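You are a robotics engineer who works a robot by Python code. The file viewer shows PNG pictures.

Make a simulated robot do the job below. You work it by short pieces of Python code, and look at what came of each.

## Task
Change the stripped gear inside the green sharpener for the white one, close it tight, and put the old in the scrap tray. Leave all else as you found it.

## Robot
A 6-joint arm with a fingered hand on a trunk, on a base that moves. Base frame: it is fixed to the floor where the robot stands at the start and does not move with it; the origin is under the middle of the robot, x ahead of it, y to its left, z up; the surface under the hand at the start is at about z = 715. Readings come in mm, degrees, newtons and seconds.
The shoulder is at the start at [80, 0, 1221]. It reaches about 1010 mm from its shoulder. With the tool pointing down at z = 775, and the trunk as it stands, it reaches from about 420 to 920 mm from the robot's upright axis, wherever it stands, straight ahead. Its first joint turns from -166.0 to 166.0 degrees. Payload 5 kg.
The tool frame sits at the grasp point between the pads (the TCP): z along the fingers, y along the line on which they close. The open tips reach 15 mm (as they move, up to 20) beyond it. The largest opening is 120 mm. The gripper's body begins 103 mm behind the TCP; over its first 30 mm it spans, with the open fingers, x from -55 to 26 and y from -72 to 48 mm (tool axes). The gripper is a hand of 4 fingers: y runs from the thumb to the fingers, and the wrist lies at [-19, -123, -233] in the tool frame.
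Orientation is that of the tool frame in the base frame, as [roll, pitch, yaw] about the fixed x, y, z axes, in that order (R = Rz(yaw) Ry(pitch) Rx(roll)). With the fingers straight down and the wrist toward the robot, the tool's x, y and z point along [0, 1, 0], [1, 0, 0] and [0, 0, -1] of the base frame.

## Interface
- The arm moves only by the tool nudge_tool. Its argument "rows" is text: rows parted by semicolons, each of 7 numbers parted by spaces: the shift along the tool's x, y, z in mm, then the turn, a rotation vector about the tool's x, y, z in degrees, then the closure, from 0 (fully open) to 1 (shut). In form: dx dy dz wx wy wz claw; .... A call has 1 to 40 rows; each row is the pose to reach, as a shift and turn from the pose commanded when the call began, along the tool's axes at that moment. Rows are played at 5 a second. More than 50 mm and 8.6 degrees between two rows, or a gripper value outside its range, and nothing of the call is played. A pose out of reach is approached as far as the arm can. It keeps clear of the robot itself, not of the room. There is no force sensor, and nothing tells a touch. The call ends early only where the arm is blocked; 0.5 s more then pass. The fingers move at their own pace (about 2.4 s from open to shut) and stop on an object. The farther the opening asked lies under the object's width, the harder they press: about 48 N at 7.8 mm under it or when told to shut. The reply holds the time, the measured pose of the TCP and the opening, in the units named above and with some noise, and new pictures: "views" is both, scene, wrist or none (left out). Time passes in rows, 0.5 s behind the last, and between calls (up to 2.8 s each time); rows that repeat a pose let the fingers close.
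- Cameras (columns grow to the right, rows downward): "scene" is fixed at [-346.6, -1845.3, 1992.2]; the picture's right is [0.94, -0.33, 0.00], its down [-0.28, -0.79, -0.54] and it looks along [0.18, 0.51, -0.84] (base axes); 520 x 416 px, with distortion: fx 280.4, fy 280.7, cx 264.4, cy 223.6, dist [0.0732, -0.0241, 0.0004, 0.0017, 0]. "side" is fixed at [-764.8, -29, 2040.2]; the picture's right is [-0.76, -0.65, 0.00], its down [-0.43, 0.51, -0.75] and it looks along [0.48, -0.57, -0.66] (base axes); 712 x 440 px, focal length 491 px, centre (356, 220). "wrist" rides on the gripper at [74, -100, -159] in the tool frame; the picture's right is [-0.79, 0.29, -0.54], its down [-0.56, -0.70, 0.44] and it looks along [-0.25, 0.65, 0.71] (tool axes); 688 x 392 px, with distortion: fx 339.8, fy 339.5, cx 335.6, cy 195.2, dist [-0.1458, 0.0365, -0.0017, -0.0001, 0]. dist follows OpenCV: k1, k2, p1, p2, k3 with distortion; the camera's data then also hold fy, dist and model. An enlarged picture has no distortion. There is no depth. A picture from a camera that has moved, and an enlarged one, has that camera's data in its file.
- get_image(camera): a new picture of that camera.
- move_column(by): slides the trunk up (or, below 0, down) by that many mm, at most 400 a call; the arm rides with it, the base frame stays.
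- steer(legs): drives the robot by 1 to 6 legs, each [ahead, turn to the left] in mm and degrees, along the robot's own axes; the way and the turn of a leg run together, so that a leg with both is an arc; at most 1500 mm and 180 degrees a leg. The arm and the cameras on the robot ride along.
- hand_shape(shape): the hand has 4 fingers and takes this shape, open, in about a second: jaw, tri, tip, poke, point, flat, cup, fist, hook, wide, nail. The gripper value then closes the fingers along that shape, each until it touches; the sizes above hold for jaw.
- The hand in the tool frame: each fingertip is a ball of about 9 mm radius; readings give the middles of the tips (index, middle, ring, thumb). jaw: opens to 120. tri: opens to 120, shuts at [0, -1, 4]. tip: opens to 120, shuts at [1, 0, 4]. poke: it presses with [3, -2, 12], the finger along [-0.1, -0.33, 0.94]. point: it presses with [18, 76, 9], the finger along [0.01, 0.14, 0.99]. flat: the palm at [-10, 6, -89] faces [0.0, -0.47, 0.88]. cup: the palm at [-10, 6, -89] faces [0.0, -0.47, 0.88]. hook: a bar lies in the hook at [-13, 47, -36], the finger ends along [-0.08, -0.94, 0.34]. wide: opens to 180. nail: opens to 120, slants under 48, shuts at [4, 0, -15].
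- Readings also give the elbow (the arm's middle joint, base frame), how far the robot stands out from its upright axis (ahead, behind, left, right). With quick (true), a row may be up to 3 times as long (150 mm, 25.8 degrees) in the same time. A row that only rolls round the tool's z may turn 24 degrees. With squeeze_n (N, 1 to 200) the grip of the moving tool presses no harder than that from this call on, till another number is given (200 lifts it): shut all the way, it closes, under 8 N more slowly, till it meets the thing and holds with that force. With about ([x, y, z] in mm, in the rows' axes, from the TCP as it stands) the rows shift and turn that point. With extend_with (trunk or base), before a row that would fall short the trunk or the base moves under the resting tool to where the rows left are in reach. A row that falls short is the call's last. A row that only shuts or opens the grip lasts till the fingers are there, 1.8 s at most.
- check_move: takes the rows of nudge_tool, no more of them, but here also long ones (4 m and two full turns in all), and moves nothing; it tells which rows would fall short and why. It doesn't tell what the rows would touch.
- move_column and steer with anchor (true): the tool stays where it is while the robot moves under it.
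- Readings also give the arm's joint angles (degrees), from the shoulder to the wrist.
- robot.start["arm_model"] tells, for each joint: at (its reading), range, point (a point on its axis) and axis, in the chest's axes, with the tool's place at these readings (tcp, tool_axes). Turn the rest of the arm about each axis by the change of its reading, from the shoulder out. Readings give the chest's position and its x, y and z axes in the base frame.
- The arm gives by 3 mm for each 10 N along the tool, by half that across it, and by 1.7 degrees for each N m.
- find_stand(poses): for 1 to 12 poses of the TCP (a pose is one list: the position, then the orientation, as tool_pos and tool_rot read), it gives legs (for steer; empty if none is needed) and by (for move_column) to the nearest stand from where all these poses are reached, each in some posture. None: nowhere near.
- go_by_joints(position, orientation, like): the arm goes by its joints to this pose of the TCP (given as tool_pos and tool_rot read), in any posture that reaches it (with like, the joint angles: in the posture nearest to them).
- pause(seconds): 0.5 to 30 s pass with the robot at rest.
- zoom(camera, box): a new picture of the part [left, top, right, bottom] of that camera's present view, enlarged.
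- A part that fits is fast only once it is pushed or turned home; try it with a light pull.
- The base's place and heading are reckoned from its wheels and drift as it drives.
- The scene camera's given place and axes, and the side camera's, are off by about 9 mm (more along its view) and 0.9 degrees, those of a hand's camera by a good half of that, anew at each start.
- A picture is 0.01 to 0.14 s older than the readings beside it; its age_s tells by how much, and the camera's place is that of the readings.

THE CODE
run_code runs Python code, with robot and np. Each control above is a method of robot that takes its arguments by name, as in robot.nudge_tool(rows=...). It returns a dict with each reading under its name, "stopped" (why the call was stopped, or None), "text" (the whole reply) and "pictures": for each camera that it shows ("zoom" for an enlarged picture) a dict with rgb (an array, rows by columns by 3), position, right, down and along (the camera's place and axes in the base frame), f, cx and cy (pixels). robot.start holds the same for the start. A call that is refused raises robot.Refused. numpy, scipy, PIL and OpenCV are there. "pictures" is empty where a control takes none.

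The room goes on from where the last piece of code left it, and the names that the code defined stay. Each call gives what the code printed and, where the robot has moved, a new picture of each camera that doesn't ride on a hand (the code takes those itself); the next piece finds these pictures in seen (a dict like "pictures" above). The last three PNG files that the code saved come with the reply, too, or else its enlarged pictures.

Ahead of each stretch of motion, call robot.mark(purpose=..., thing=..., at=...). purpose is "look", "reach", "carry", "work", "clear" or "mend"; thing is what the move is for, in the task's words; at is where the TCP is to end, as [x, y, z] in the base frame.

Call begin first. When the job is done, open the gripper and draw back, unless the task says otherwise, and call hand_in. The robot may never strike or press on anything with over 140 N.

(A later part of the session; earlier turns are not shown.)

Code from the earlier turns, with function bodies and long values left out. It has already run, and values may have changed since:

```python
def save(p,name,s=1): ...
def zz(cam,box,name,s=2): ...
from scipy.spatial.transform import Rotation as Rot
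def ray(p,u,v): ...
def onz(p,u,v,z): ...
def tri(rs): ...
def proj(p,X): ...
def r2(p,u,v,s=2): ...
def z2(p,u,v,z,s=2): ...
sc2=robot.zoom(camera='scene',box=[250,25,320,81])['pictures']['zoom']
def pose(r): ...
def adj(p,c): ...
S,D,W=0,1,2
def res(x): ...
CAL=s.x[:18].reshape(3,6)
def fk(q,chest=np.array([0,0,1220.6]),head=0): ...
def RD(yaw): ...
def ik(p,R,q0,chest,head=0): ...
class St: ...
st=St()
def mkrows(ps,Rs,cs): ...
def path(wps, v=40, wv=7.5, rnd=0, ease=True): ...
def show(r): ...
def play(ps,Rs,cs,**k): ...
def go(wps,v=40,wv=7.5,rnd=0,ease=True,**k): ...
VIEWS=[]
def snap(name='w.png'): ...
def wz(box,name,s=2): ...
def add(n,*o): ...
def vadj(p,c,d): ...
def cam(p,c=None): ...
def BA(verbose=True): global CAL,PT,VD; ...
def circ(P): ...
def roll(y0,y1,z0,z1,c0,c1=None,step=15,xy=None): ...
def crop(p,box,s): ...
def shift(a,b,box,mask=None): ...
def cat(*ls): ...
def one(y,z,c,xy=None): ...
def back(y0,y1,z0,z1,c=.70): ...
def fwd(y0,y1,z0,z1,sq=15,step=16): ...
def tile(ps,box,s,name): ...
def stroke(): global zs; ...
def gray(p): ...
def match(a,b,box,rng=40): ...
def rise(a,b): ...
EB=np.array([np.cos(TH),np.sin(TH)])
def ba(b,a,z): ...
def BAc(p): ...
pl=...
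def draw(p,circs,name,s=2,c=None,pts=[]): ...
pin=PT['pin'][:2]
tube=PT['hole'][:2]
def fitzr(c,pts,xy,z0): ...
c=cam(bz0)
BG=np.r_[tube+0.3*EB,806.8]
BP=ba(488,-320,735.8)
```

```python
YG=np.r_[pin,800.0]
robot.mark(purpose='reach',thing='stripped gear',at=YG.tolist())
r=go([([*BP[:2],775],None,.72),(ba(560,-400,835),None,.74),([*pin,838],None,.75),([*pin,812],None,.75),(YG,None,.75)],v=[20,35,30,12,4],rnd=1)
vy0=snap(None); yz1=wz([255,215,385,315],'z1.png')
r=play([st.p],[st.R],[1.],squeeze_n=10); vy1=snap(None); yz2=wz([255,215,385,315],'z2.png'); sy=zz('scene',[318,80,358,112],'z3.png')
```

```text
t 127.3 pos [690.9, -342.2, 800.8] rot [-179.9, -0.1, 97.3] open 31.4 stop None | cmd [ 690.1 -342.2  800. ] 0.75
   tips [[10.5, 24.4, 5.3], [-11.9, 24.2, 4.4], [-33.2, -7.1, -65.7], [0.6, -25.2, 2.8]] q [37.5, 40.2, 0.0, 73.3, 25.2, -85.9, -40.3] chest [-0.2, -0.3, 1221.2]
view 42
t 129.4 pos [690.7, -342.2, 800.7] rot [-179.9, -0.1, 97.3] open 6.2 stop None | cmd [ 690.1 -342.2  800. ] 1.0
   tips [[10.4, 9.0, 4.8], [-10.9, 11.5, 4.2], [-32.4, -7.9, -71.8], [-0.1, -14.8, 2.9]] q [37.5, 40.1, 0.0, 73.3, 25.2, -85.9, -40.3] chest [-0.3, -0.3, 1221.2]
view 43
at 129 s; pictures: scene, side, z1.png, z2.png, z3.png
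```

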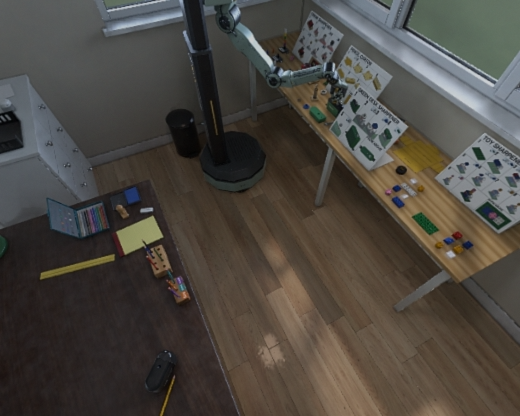

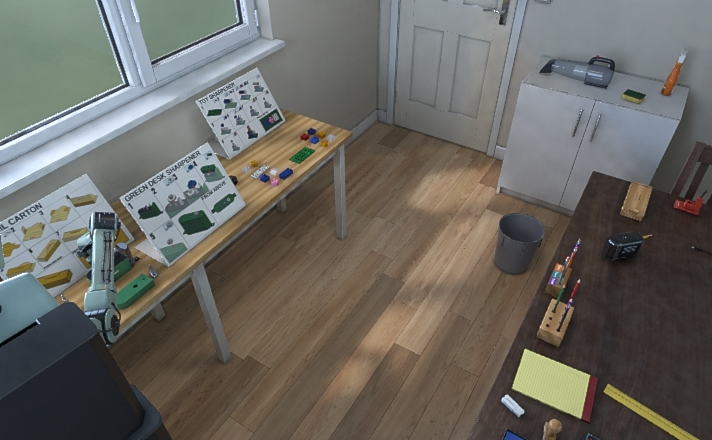

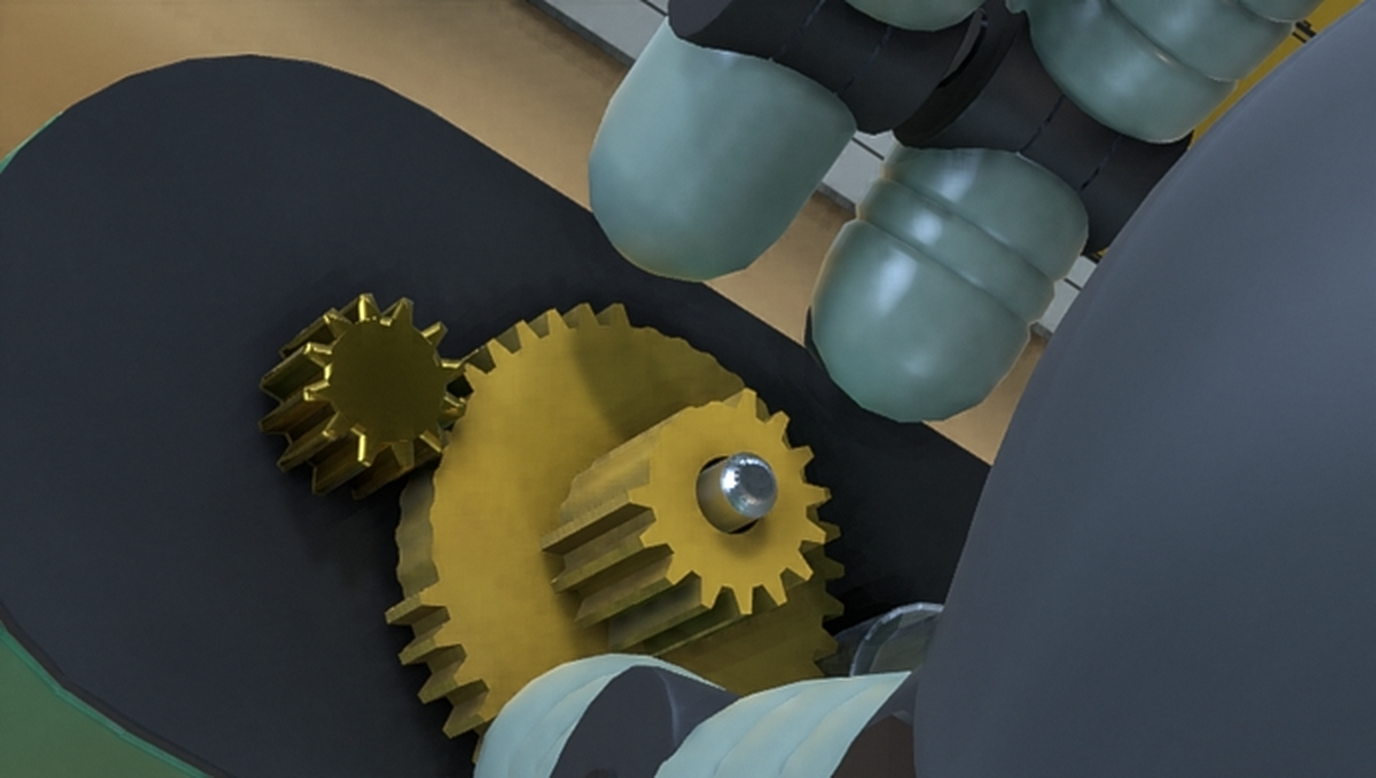

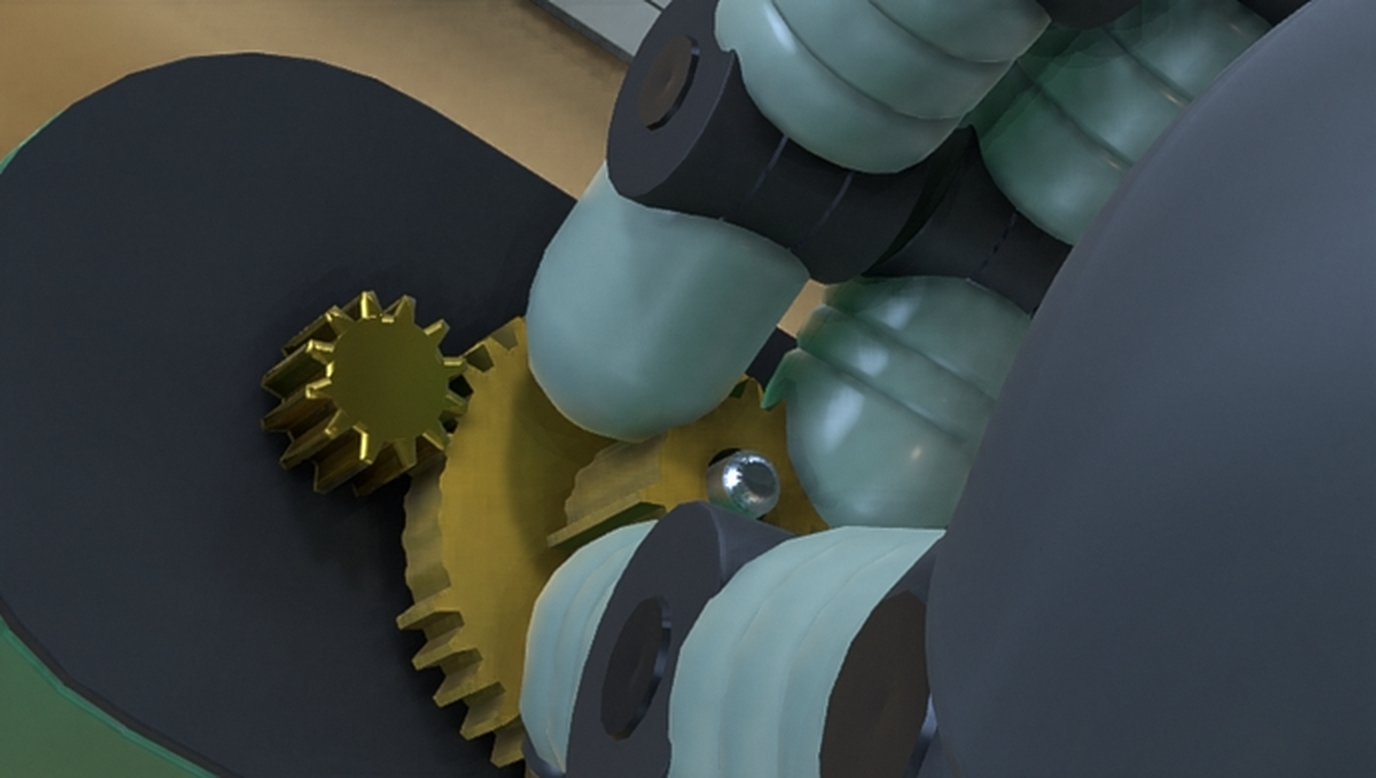

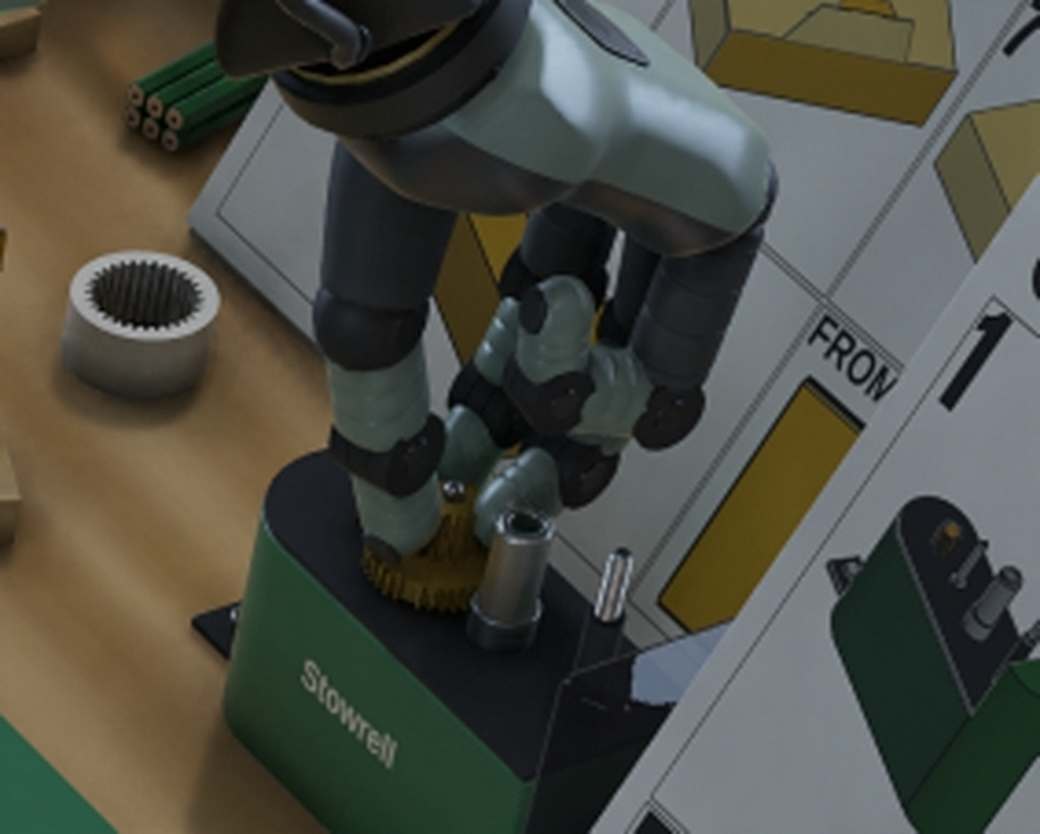

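```python
yz2b=wz([295,240,355,285],None)
OP=ba(485,-130,736); print(OP)
robot.mark(purpose='carry',thing='stripped gear, to the bench',at=OP.tolist())
r=go([([*pin,830],None,None)],v=5); vy2=snap(None); yz3=wz([255,215,385,315],'z2.png'); yz3b=wz([215,215,375,345],None); sy2=zz('scene',[318,80,358,112],'z3.png')
```

```text
[498.4 -61.2 736. ]
t 131.3 pos [690.4, -342.8, 829.3] rot [180.0, -0.1, 97.3] open 5.7 stop None | cmd [ 690.1 -342.2  830. ] 1.0
   tips [[10.4, 9.0, 4.8], [-10.9, 11.5, 4.2], [-33.6, -6.0, -78.0], [-0.8, -14.3, 2.8]] q [37.5, 41.4, 0.0, 75.8, 25.1, -89.3, -38.7] chest [-0.2, -0.3, 1221.2]
view 44
at 131 s; pictures: scene, side, z2.png, z3.png
```

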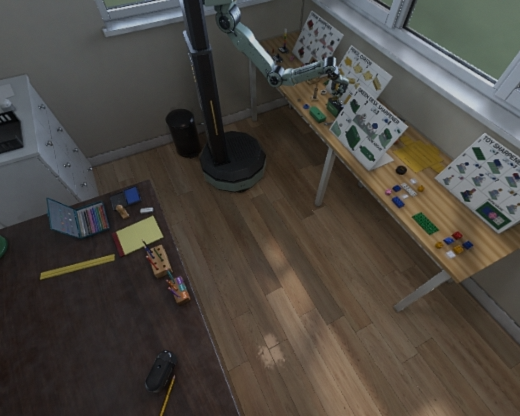

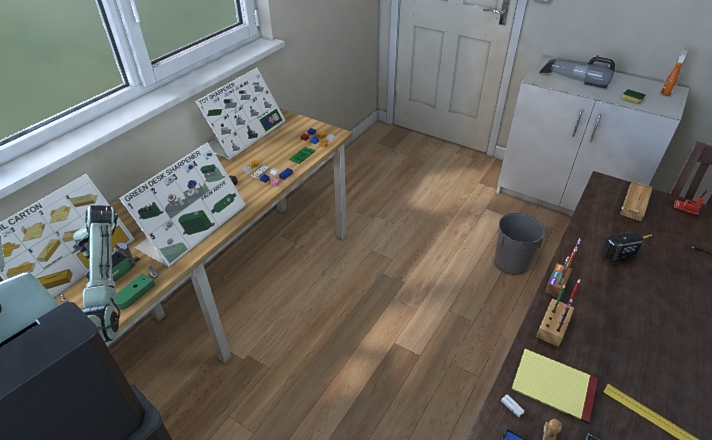

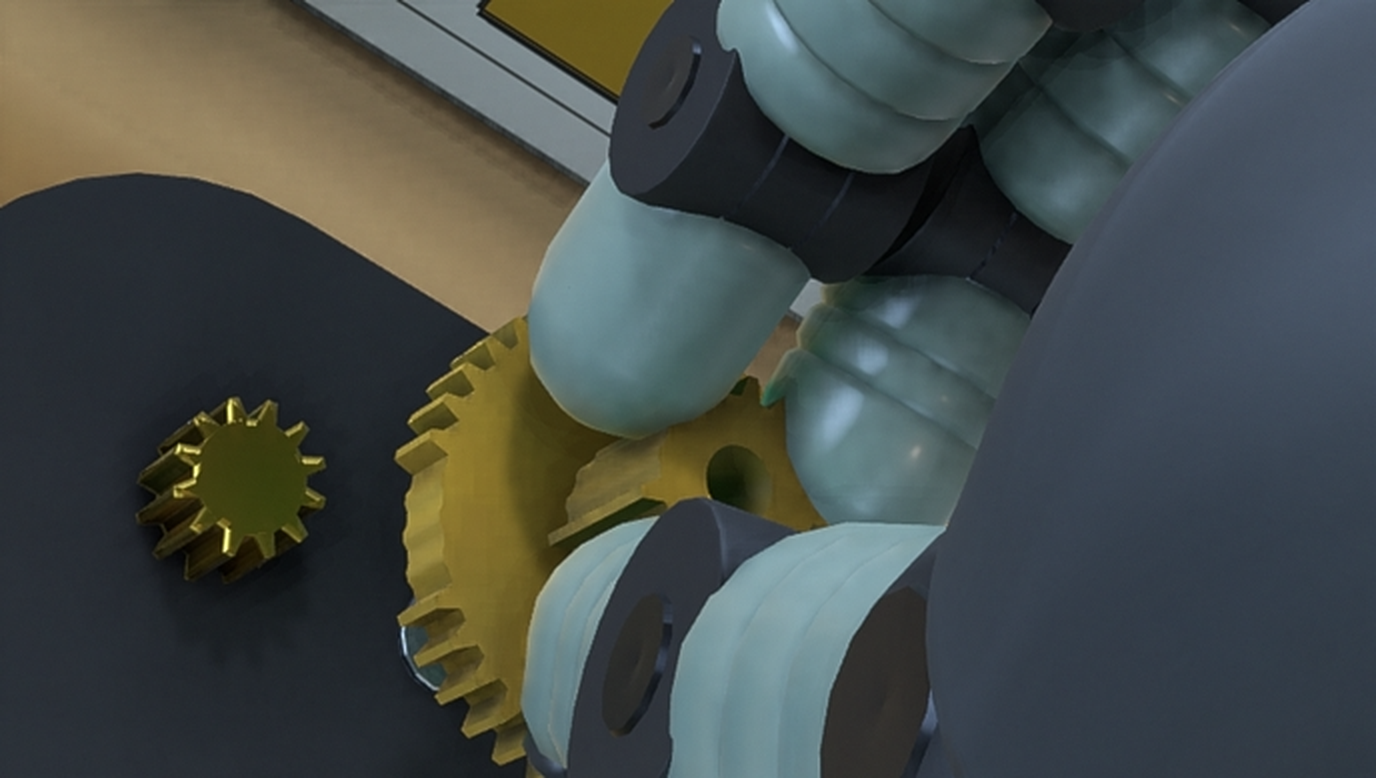

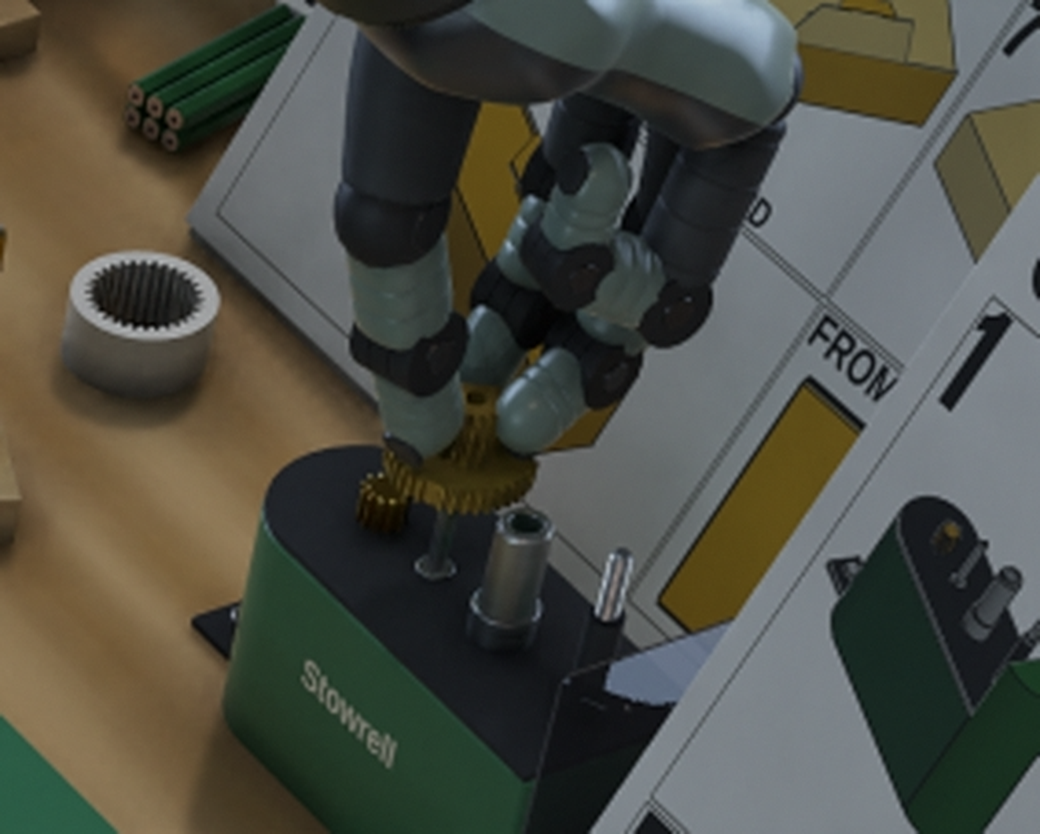

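```python
OP=ba(485,-130,736.0)
r=go([([600,-320,836],None,None),([505,-210,826],92,None),([*OP[:2],775],88,None),([*OP[:2],750],88,None),(OP,88,None)],v=[35,38,38,20,6],rnd=1)
robot.mark(purpose='clear',thing='stripped gear',at=OP.tolist())
r=play([st.p],[st.R],[.75]); vo=snap(); oz=wz([255,215,385,315],'z2.png')
sw=zz('scene',[255,45,305,85],'z3.png')
```

```text
t 135.0 pos [499.9, -61.9, 735.7] rot [180.0, -0.2, 88.1] open 5.9 stop None | cmd [498.4 -61.2 736. ] 1.0
   tips [[12.2, 9.4, 4.7], [-10.9, 11.5, 4.2], [-32.2, -4.8, -77.9], [-0.8, -14.3, 2.8]] q [14.8, -5.1, 0.0, 129.2, 7.9, -87.8, -10.6] chest [-0.5, -0.1, 1221.2]
t 136.5 pos [498.3, -60.5, 735.3] rot [-179.9, -0.2, 88.1] open 31.0 stop None | cmd [498.4 -61.2 736. ] 0.75
   tips [[12.4, 22.7, 3.2], [-10.7, 24.2, 3.7], [-33.4, -7.9, -65.6], [-0.1, -25.4, 2.7]] q [14.8, -5.2, 0.0, 129.1, 7.9, -87.8, -10.6] chest [-0.3, -0.1, 1221.2]
view 45
at 137 s; pictures: scene, side, w.png, z2.png, z3.png
```

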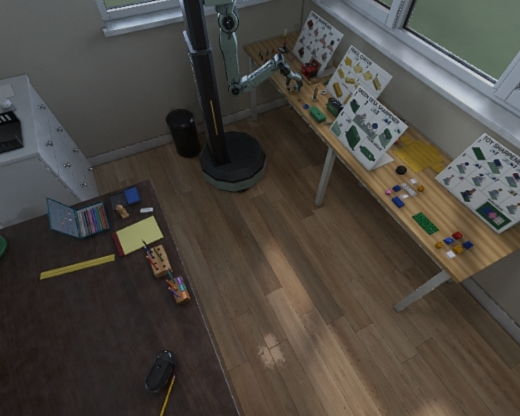

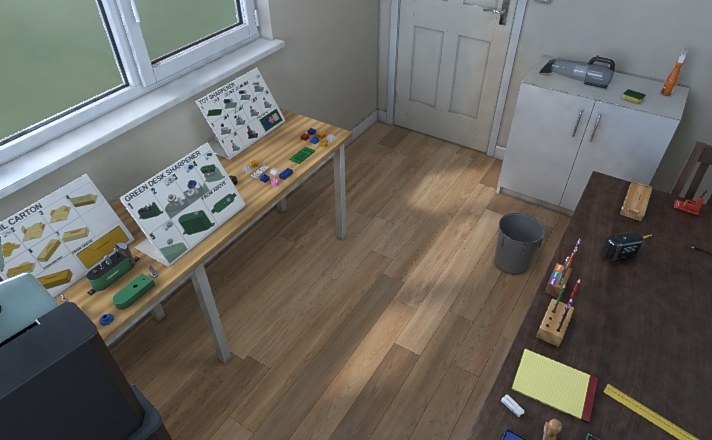

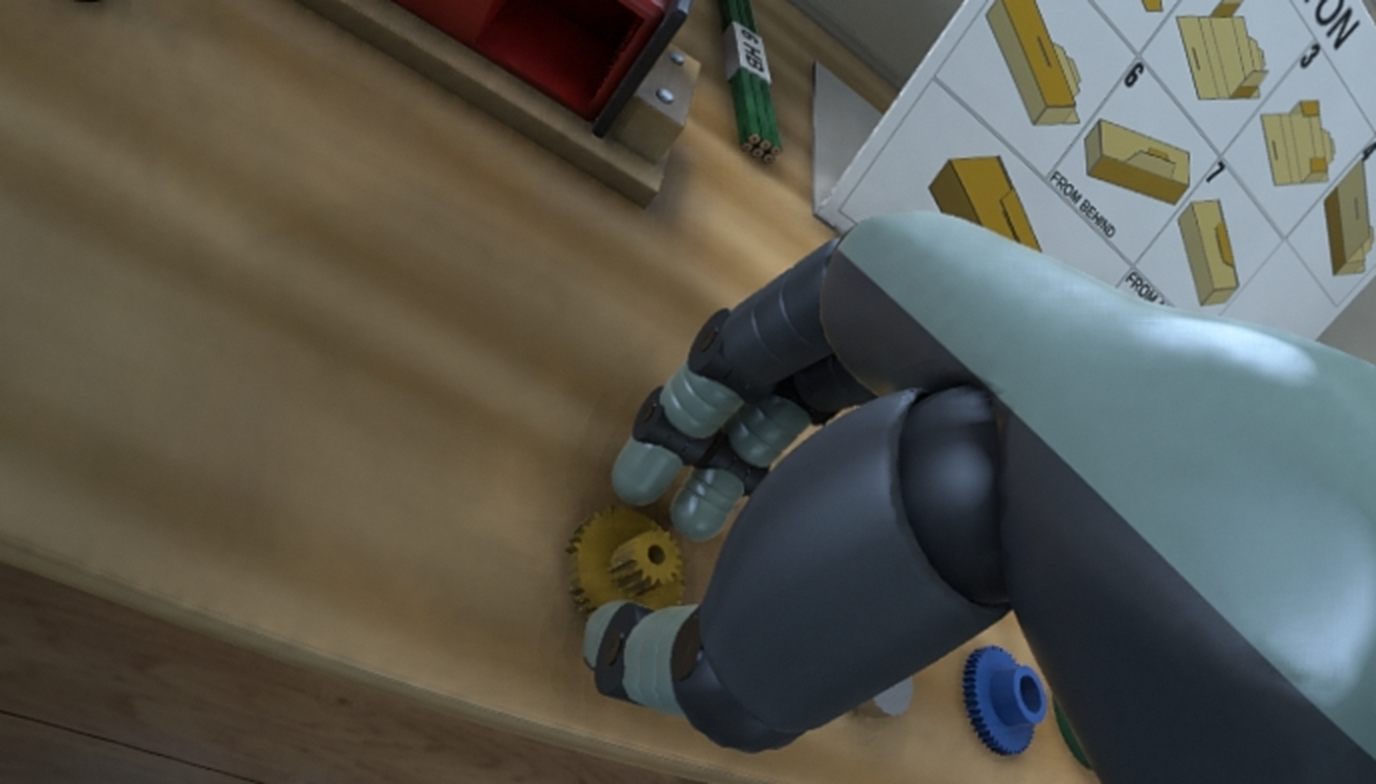

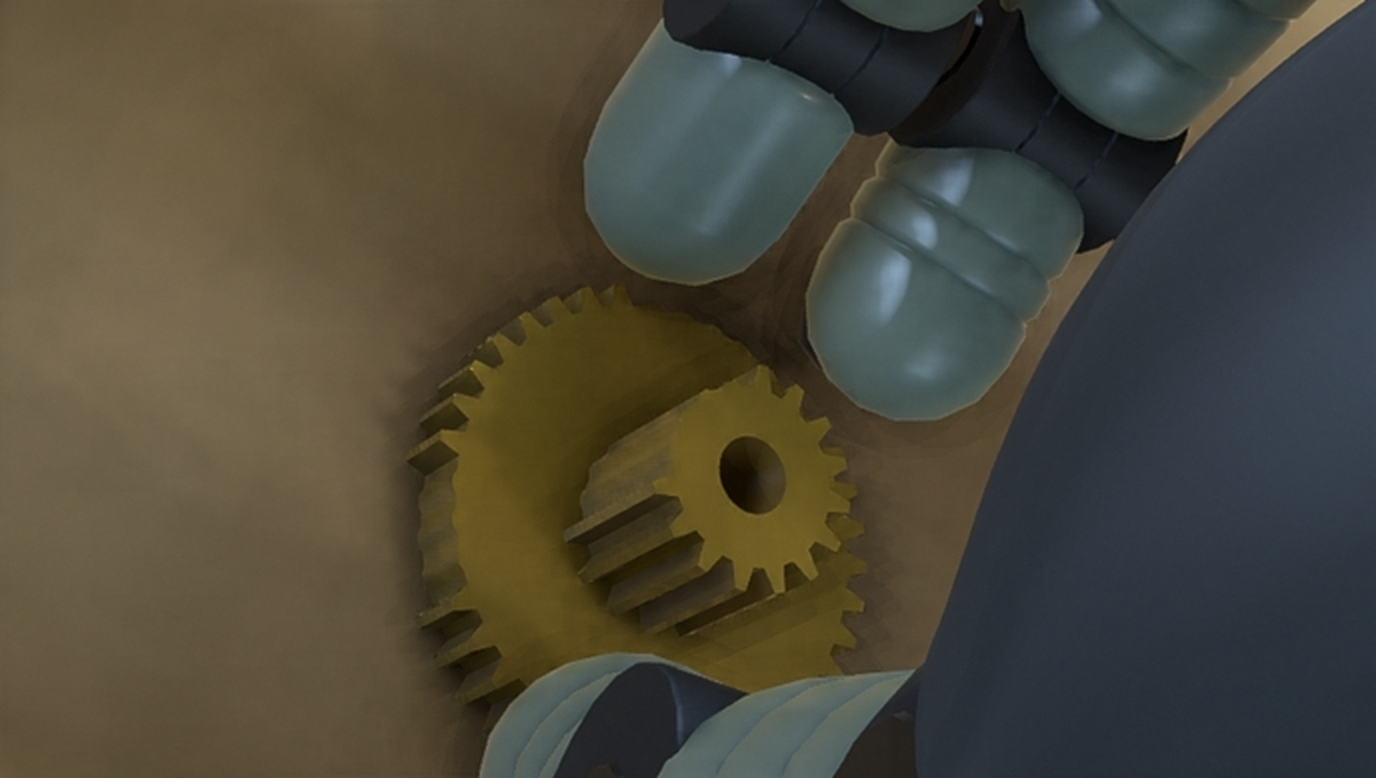

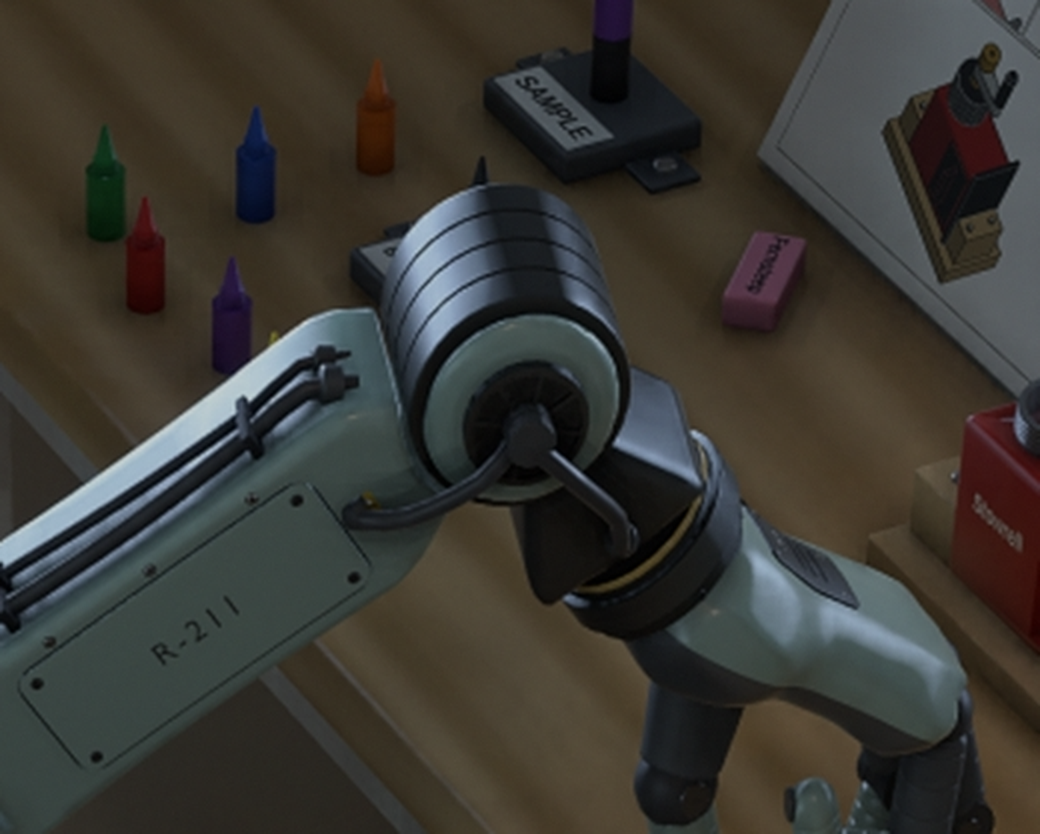

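```python
OLD=z2(cam(oz),753,475,735.5); print('old gear',OLD)
sbare=zz('side',[80,232,140,282],None)
c=cam(sc2); WG=z2(c,351,607,735.5); print('white gear',WG,'white crayon',z2(c,368,572,715.5),'purple',z2(cam(sw),231,365,715.5),'yellow tip',z2(cam(sw),273,332,760))
robot.mark(purpose='reach',thing='white gear',at=[*WG[:2],736])
pl=path([([*OP[:2],778],88,.75),([478,120,795],92,.74),([WG[0],WG[1]-12,785],95,.74),([WG[0],WG[1]-2,775],95,.74)],v=[20,42,35,8],rnd=1)
print(robot.check_move(rows=mkrows(*pl))['text'])
r=play(*pl); vw0=snap(); wz0=wz([255,235,365,325],'z1.png')
```

```text
old gear [501.4 -61.5 735.5]
Traceback (most recent call last):
  File "code50", line 3, in <module>
    sbare=zz('side',[80,232,140,282],None)
  File "code2", line 3, in zz
    z=robot.zoom(camera=cam,box=box)['pictures']['zoom']; save(z,name,s); return z
                                                          ~~~~^^^^^^^^^^
  File "code1", line 7, in save
    im.save(name)
    ~~~~~~~^^^^^^
ValueError: unknown file extension:
at 137 s; pictures: 227_zoom.png
```

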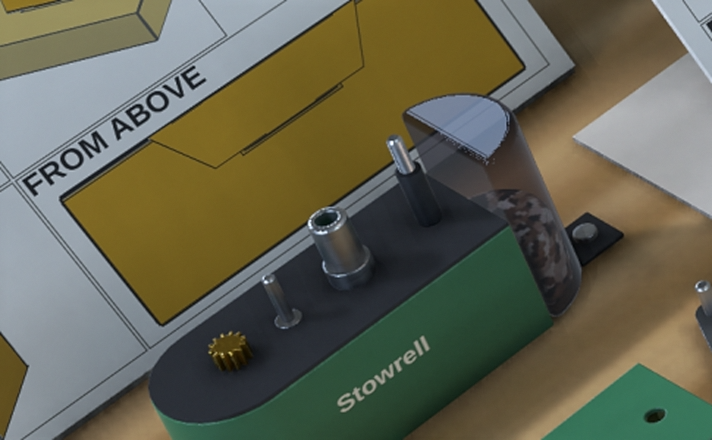

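```python
def zz(camn,box,name=None,s=2):
    z=robot.zoom(camera=camn,box=box)['pictures']['zoom']
    if name: save(z,name,s)
    return z
sbare=zz('side',[80,232,140,282])
c=cam(sc2); WG=z2(c,351,607,735.5); print('white gear',WG,'white crayon',z2(c,368,572,715.5),'purple',z2(cam(sw),231,365,715.5),'yellow tip',z2(cam(sw),273,332,760))
robot.mark(purpose='reach',thing='white gear',at=[*WG[:2],736])
pl=path([([*OP[:2],778],88,.75),([478,120,795],92,.74),([WG[0],WG[1]-12,785],95,.74),([WG[0],WG[1]-2,775],95,.74)],v=[20,42,35,8],rnd=1)
t=robot.check_move(rows=mkrows(*pl))['text']; print(t)
if t.startswith('every row'):
    r=play(*pl); vw0=snap(); wz0=wz([255,235,365,325],'z1.png')
```

```text
white gear [472.  276.6 735.5] white crayon [505.7 339.7 715.5] purple [447.2 384.7 715.5] yellow tip [442.5 323.7 760. ]
every row is in reach
fingertips at the last pose, as now bent (base frame): [[494.0, 289.0, 771.0], [497.0, 266.0, 771.0], [467.0, 241.0, 841.0], [447.0, 272.0, 772.0]]
t 139.6 pos [471.3, 275.2, 774.9] rot [179.7, 0.1, 94.9] open 32.1 stop None | cmd [472.  274.6 775. ] 0.74
   tips [[12.5, 24.5, 3.9], [-10.7, 24.2, 3.7], [-33.4, -7.9, -65.6], [0.4, -25.9, 3.7]] q [-42.2, 5.8, 0.0, 124.1, -21.8, -98.3, 28.1] chest [-0.2, 0.1, 1221.2]
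view 46
at 140 s; pictures: scene, side, w.png, z1.png
```

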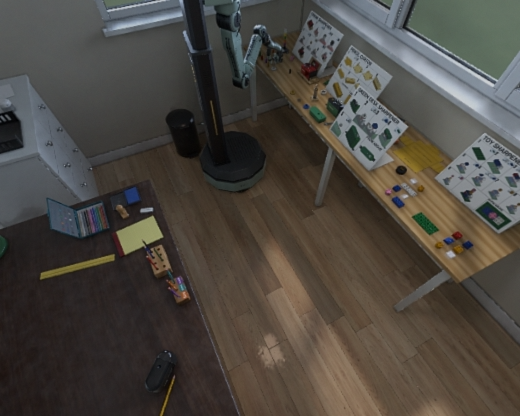

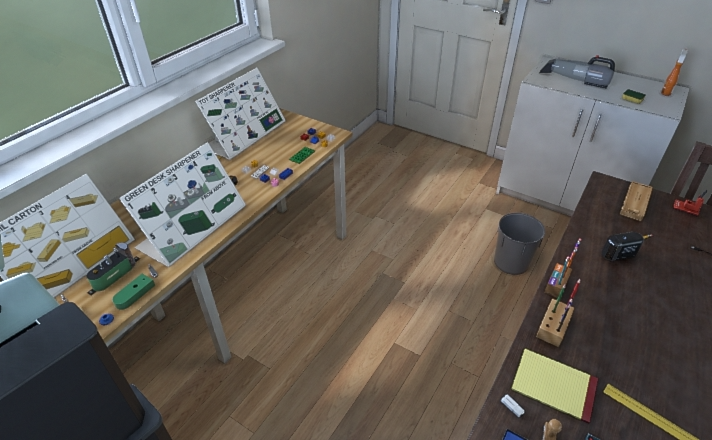

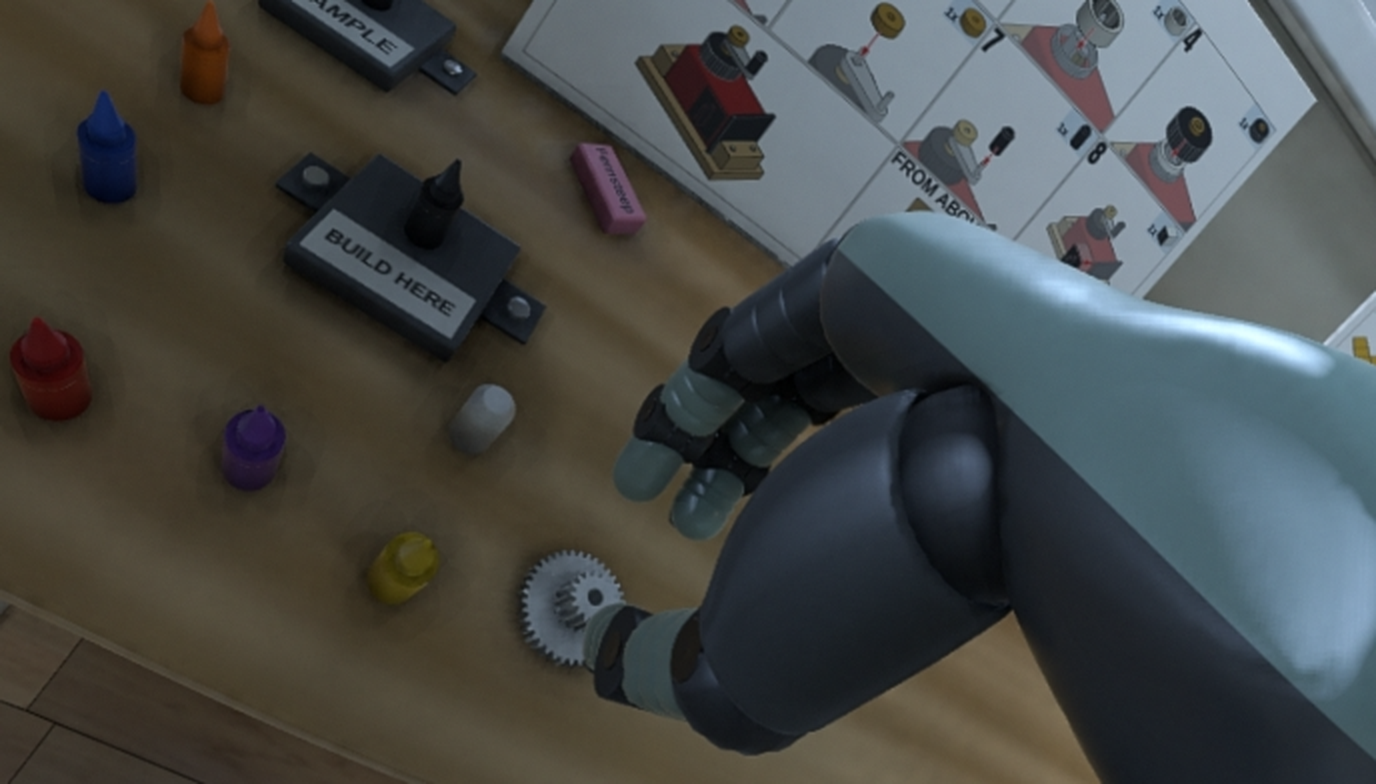

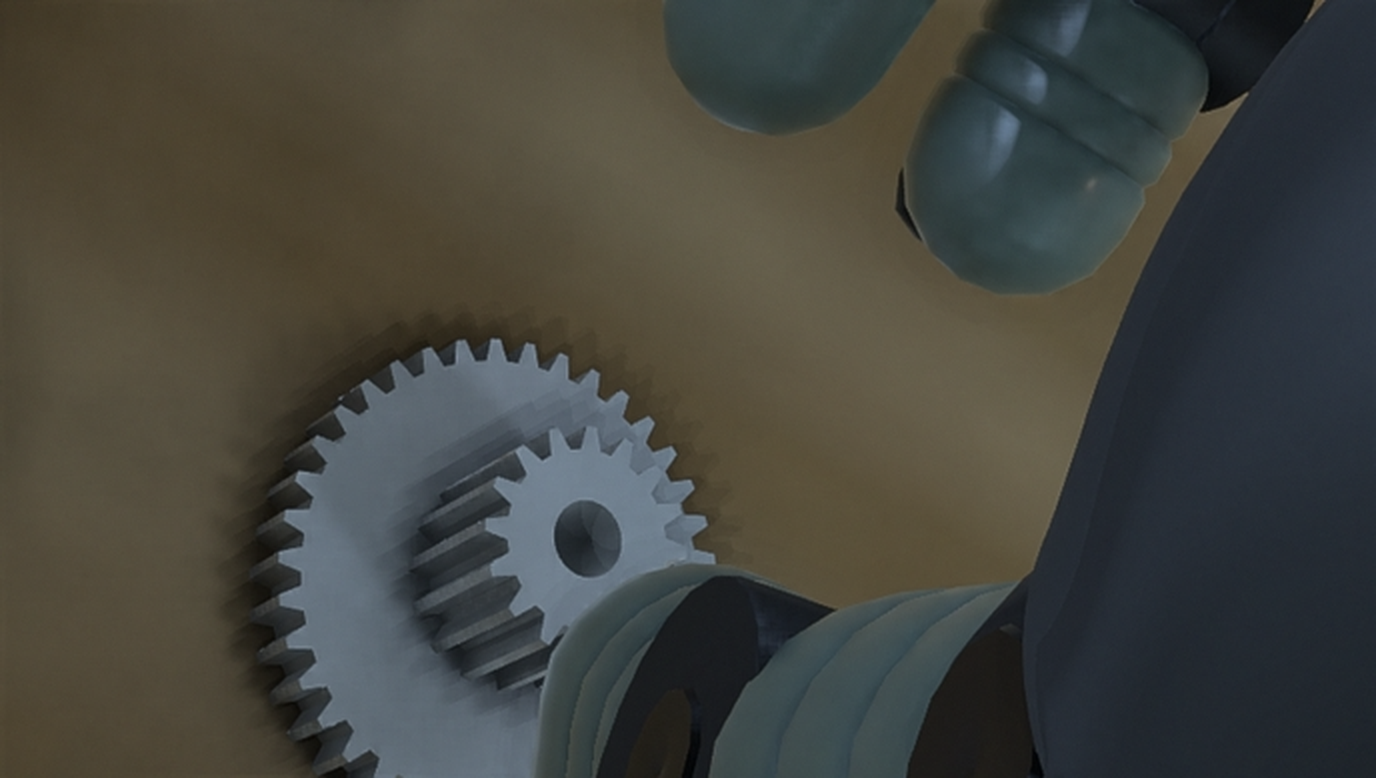

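```python
Ms=[];Ts=[]
for v in VIEWS:
    P,R=v['meas'];Ms.append(R.T@np.stack([v['right'],v['down'],v['along']],1));Ts.append(R.T@(v['position']-P))
MR=Rot.from_matrix(np.array(Ms)).mean().as_matrix();MT=np.mean(Ts,0);print(MT,np.std(Ts,0))
def camat(p,P,R):
    q=dict(p);q['position']=P+R@MT;M=R@MR;q['right'],q['down'],q['along']=M.T;return adj(q,CAL[W])
def camc(p): return camat(p,*p['cmd'])
def camt(p): return camat(p,np.zeros(3),np.eye(3))
print('meas',z2(cam(wz0),588,538,735.5),'cmd',z2(camc(wz0),588,538,735.5),tri([r2(camc(wz0),588,538),r2(cam(sc2),351,607)]))
print('old: meas',z2(cam(oz),753,475,735.5),'cmd',z2(camc(oz),753,475,735.5))
print('pin: meas',z2(cam(yz1),752,481,802.7),'cmd',z2(camc(yz1),752,481,802.7))
def phase(c,pts,z,xy,N):
    P=np.array([z2(c,u,v,z)[:2] for u,v in pts])-xy;a=np.degrees(np.arctan2(P[:,1],P[:,0]))
    m=np.mean(np.exp(1j*np.radians(a*N)));return round(float(np.degrees(np.angle(m))/N%(360/N)),2),round(abs(m),2),np.round(a,1).tolist(),np.round(np.linalg.norm(P,axis=1),1).tolist()
c=camc(wz0);wc=z2(c,588,538,735.5)[:2]
tips=[(463,340),(497,339),(531,344),(565,356),(596,372),(625,394),(652,421),(674,451),(692,485),(706,522),(429,349),(395,363),(286,515),(280,555),(281,597)]
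print(circ([z2(c,u,v,721.5) for u,v in tips])[:2])
print('white wheel',phase(c,tips,721.5,wc,36))
print('white pinion',phase(c,[(555,430),(591,427),(627,440),(520,449),(495,482),(486,524),(492,569),(513,610)],735.5,wc,16))
c=camc(yz1); oc=z2(c,731,495,799.5)[:2];print(oc)
print('old wheel',phase(c,[(619,305),(586,305),(553,311),(522,323),(493,343),(842,571),(842,610),(839,532)],785.5,oc,36))
print('old pinion',phase(c,[(749,390),(783,415),(810,451),(829,493),(825,539),(810,576),(783,602),(746,613),(707,606)],799.5,oc,16))
c=camc(yz3); mc=z2(c,252,478,786.6)[:2];print(mc)
print('motor',phase(c,[(234,399),(272,402),(305,426),(325,463),(324,503),(303,537),(268,557),(229,554),(194,530),(176,491),(178,450),(200,416)],786.6,mc,12))
print(np.degrees(np.arctan2(*(mc-oc)[::-1])),np.linalg.norm(mc-oc))
```

```text
[  73.9  -99.9 -158.7] [1.2 1.2 1. ]
meas [472.4 271.4 735.5] cmd [470.6 271.7 735.5] (array([470. , 272.4, 737.8]), [0.43, 0.43])
old: meas [501.4 -61.5 735.5] cmd [499.7 -62.2 735.5]
pin: meas [ 691.1 -343.3  802.7] cmd [ 689.1 -341.8  802.7]
(array([470.6, 271.8]), np.float64(19.768373278361132))
white wheel (4.4, np.float64(0.27), [41.7, 32.4, 23.1, 13.4, 4.1, -5.4, -15.1, -24.5, -34.0, -43.7, 51.2, 61.1, 108.6, 117.7, 127.0], [19.8, 19.8, 19.8, 19.7, 19.8, 19.7, 19.7, 19.8, 19.7, 19.8, 19.7, 19.8, 19.8, 19.8, 19.8])
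white pinion (3.93, np.float64(0.99), [48.2, 26.7, 4.8, 71.6, 94.4, 116.2, 138.4, 161.1], [8.7, 8.8, 8.8, 8.8, 8.9, 8.8, 8.8, 8.7])
[ 689. -342.]
old wheel (2.12, np.float64(0.45), [34.6, 43.8, 53.2, 62.5, 72.2, -60.2, -69.7, -50.7], [19.7, 19.7, 19.6, 19.6, 19.5, 19.5, 19.6, 19.7])
old pinion (15.29, np.float64(0.96), [17.2, -5.8, -29.2, -51.8, -75.6, -97.9, -120.3, -143.4, -165.5], [8.7, 8.6, 8.6, 9.1, 8.7, 8.7, 8.7, 8.8, 8.9])
[ 687.6 -318.4]
motor (17.56, np.float64(0.98), [47.7, 18.9, -11.1, -41.6, -71.2, -102.2, -133.8, -163.2, 166.5, 136.6, 107.3, 76.9], [7.0, 7.0, 6.9, 6.9, 6.8, 6.7, 6.8, 6.9, 6.9, 6.9, 6.9, 6.9])
93.36565420791719 23.644232979088684
at 140 s; pictures: none, as the robot has not moved
```

```python
c=camc(wz0); WG=z2(c,588,538,737.6); print(WG,circ([z2(c,u,v,723.6) for u,v in tips])[:2])
WGt=np.r_[WG[:2]+0.3*EB,738.0]
r=go([([*WGt[:2],750],97.3,.75),(WGt,97.3,.75)],v=[12,4]); vw1=snap(None); wz1_=wz([255,215,385,315],'z1.png')
```

```text
[469.6 272.4 737.6] (array([469.7, 272.4]), np.float64(19.574068967796524))
t 141.3 pos [468.9, 272.9, 738.4] rot [179.9, 0.0, 97.3] open 31.5 stop None | cmd [469.9 272.5 738. ] 0.75
   tips [[12.5, 24.5, 3.9], [-10.7, 24.2, 3.7], [-33.4, -7.9, -65.6], [0.3, -24.5, 3.5]] q [-41.5, 2.3, 0.0, 121.2, -19.9, -91.6, 27.9] chest [-0.3, -0.0, 1221.2]
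view 47
at 141 s; pictures: scene, side, z1.png
```

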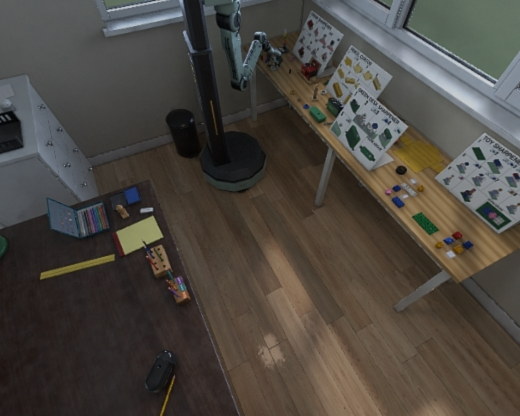

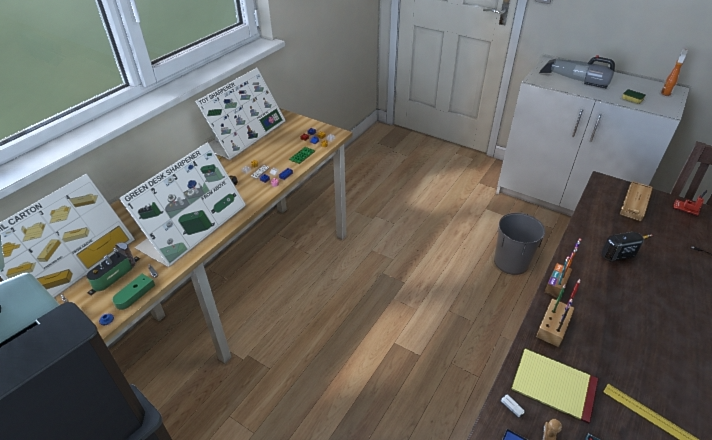

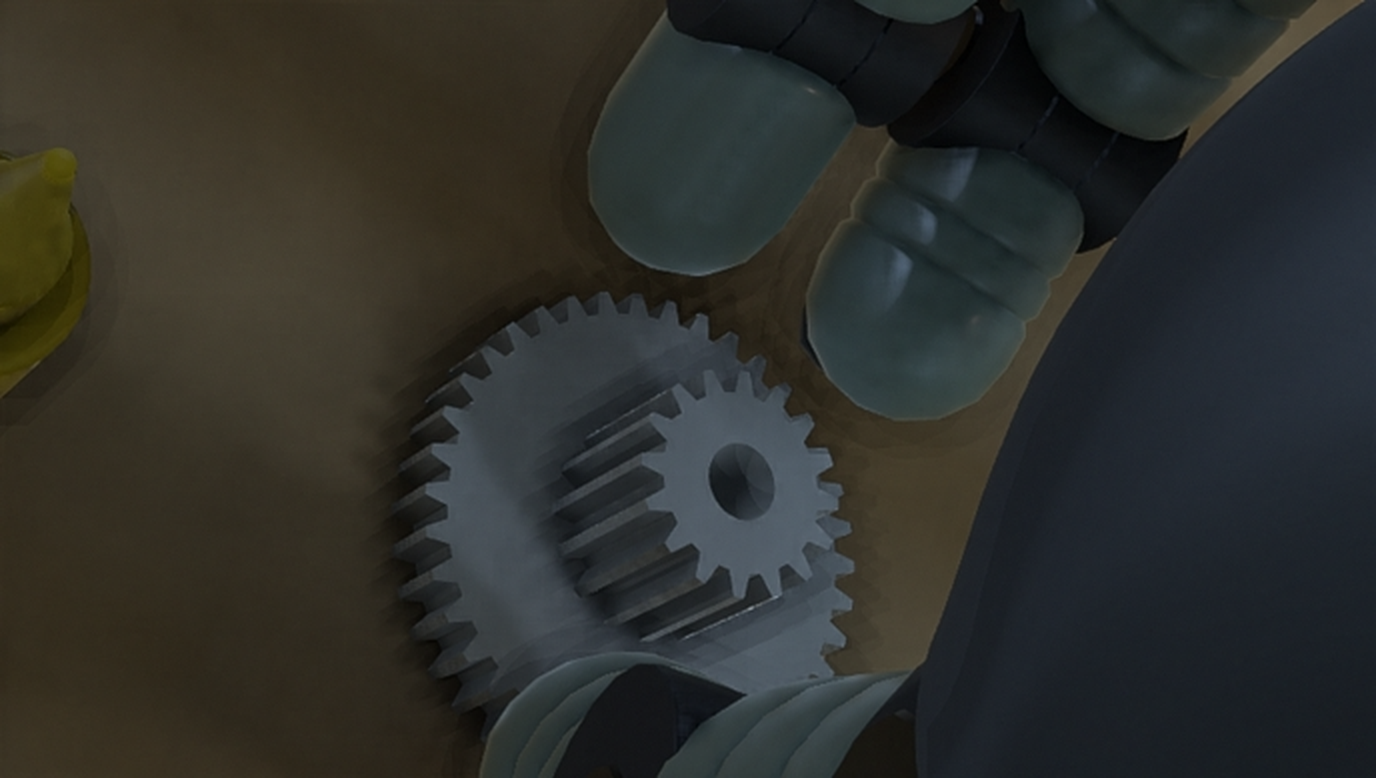

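```python
r=play([st.p],[st.R],[1.],squeeze_n=10); vw2=snap(None); wz2=wz([255,215,385,315],'z1.png')
```

```text
t 143.0 pos [468.9, 272.9, 738.5] rot [179.9, 0.0, 97.2] open 6.5 stop None | cmd [469.9 272.5 738. ] 1.0
   tips [[10.9, 10.8, 4.1], [-10.8, 12.2, 4.7], [-33.2, -7.9, -67.4], [0.9, -14.2, 3.4]] q [-41.5, 2.3, 0.0, 121.3, -19.9, -91.6, 27.9] chest [-0.3, -0.1, 1221.2]
view 48
at 143 s; pictures: scene, side, z1.png
```

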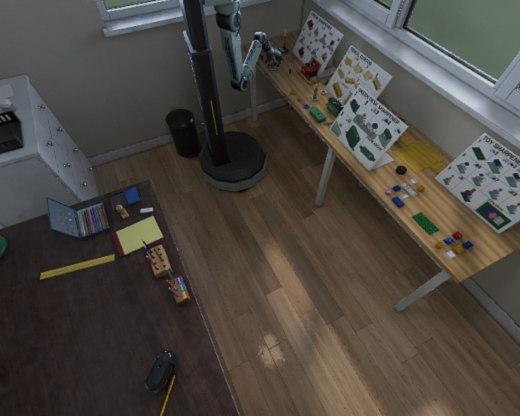

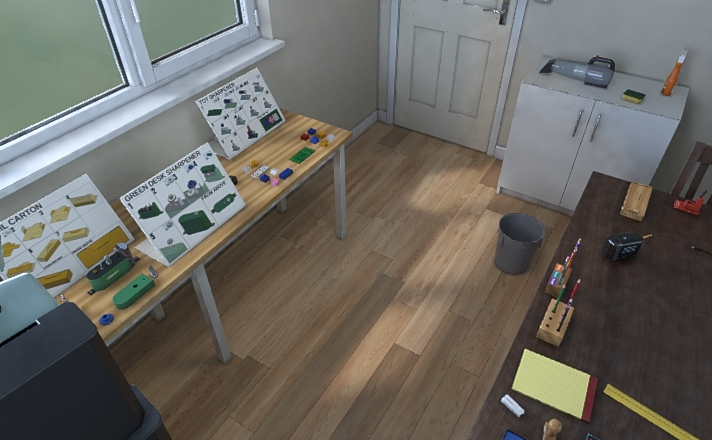

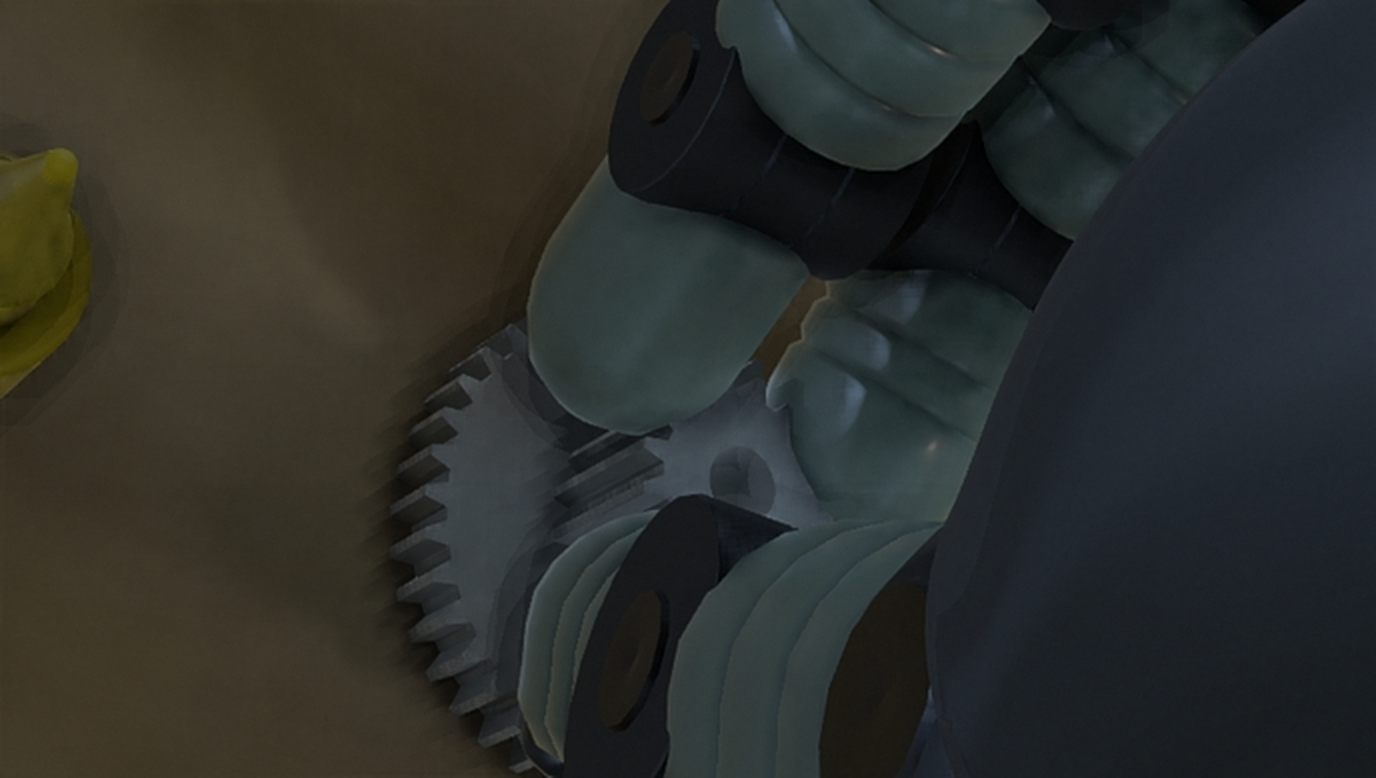

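```python
robot.mark(purpose='carry',thing='white gear, onto its pin',at=YG.tolist())
r=go([([470,270,770],None,None),([480,170,810],None,None),([500,-200,840],None,None),([600,-315,845],None,None),([686,-341,838],97.4,None),([*pin,830],97.4,None)],v=[16,38,42,38,28,3.5],rnd=1)
vw3=snap(None); wz3=wz([255,215,385,315],'z1.png'); sw3=zz('scene',[318,80,358,112],'z3.png')
print('motor shift',match(yz3,wz3,(60,190,175,300)),'deck edge',match(yz3,wz3,(0,70,240,180),20))
```

```text
t 148.7 pos [690.4, -342.5, 829.4] rot [179.9, -0.1, 97.2] open 5.0 stop None | cmd [ 690.1 -342.2  830. ] 1.0
   tips [[10.5, 8.8, 4.1], [-12.0, 10.6, 4.8], [-32.9, -4.5, -76.8], [-0.1, -12.6, 2.7]] q [37.5, 41.5, 0.0, 75.9, 25.1, -89.2, -38.7] chest [-0.2, -0.3, 1221.2]
view 49
motor shift (array([-5.2,  1.7]), 0.9907808303833008) deck edge (array([0, 3]), 0.9850261807441711)
at 149 s; pictures: scene, side, z1.png, z3.png
```

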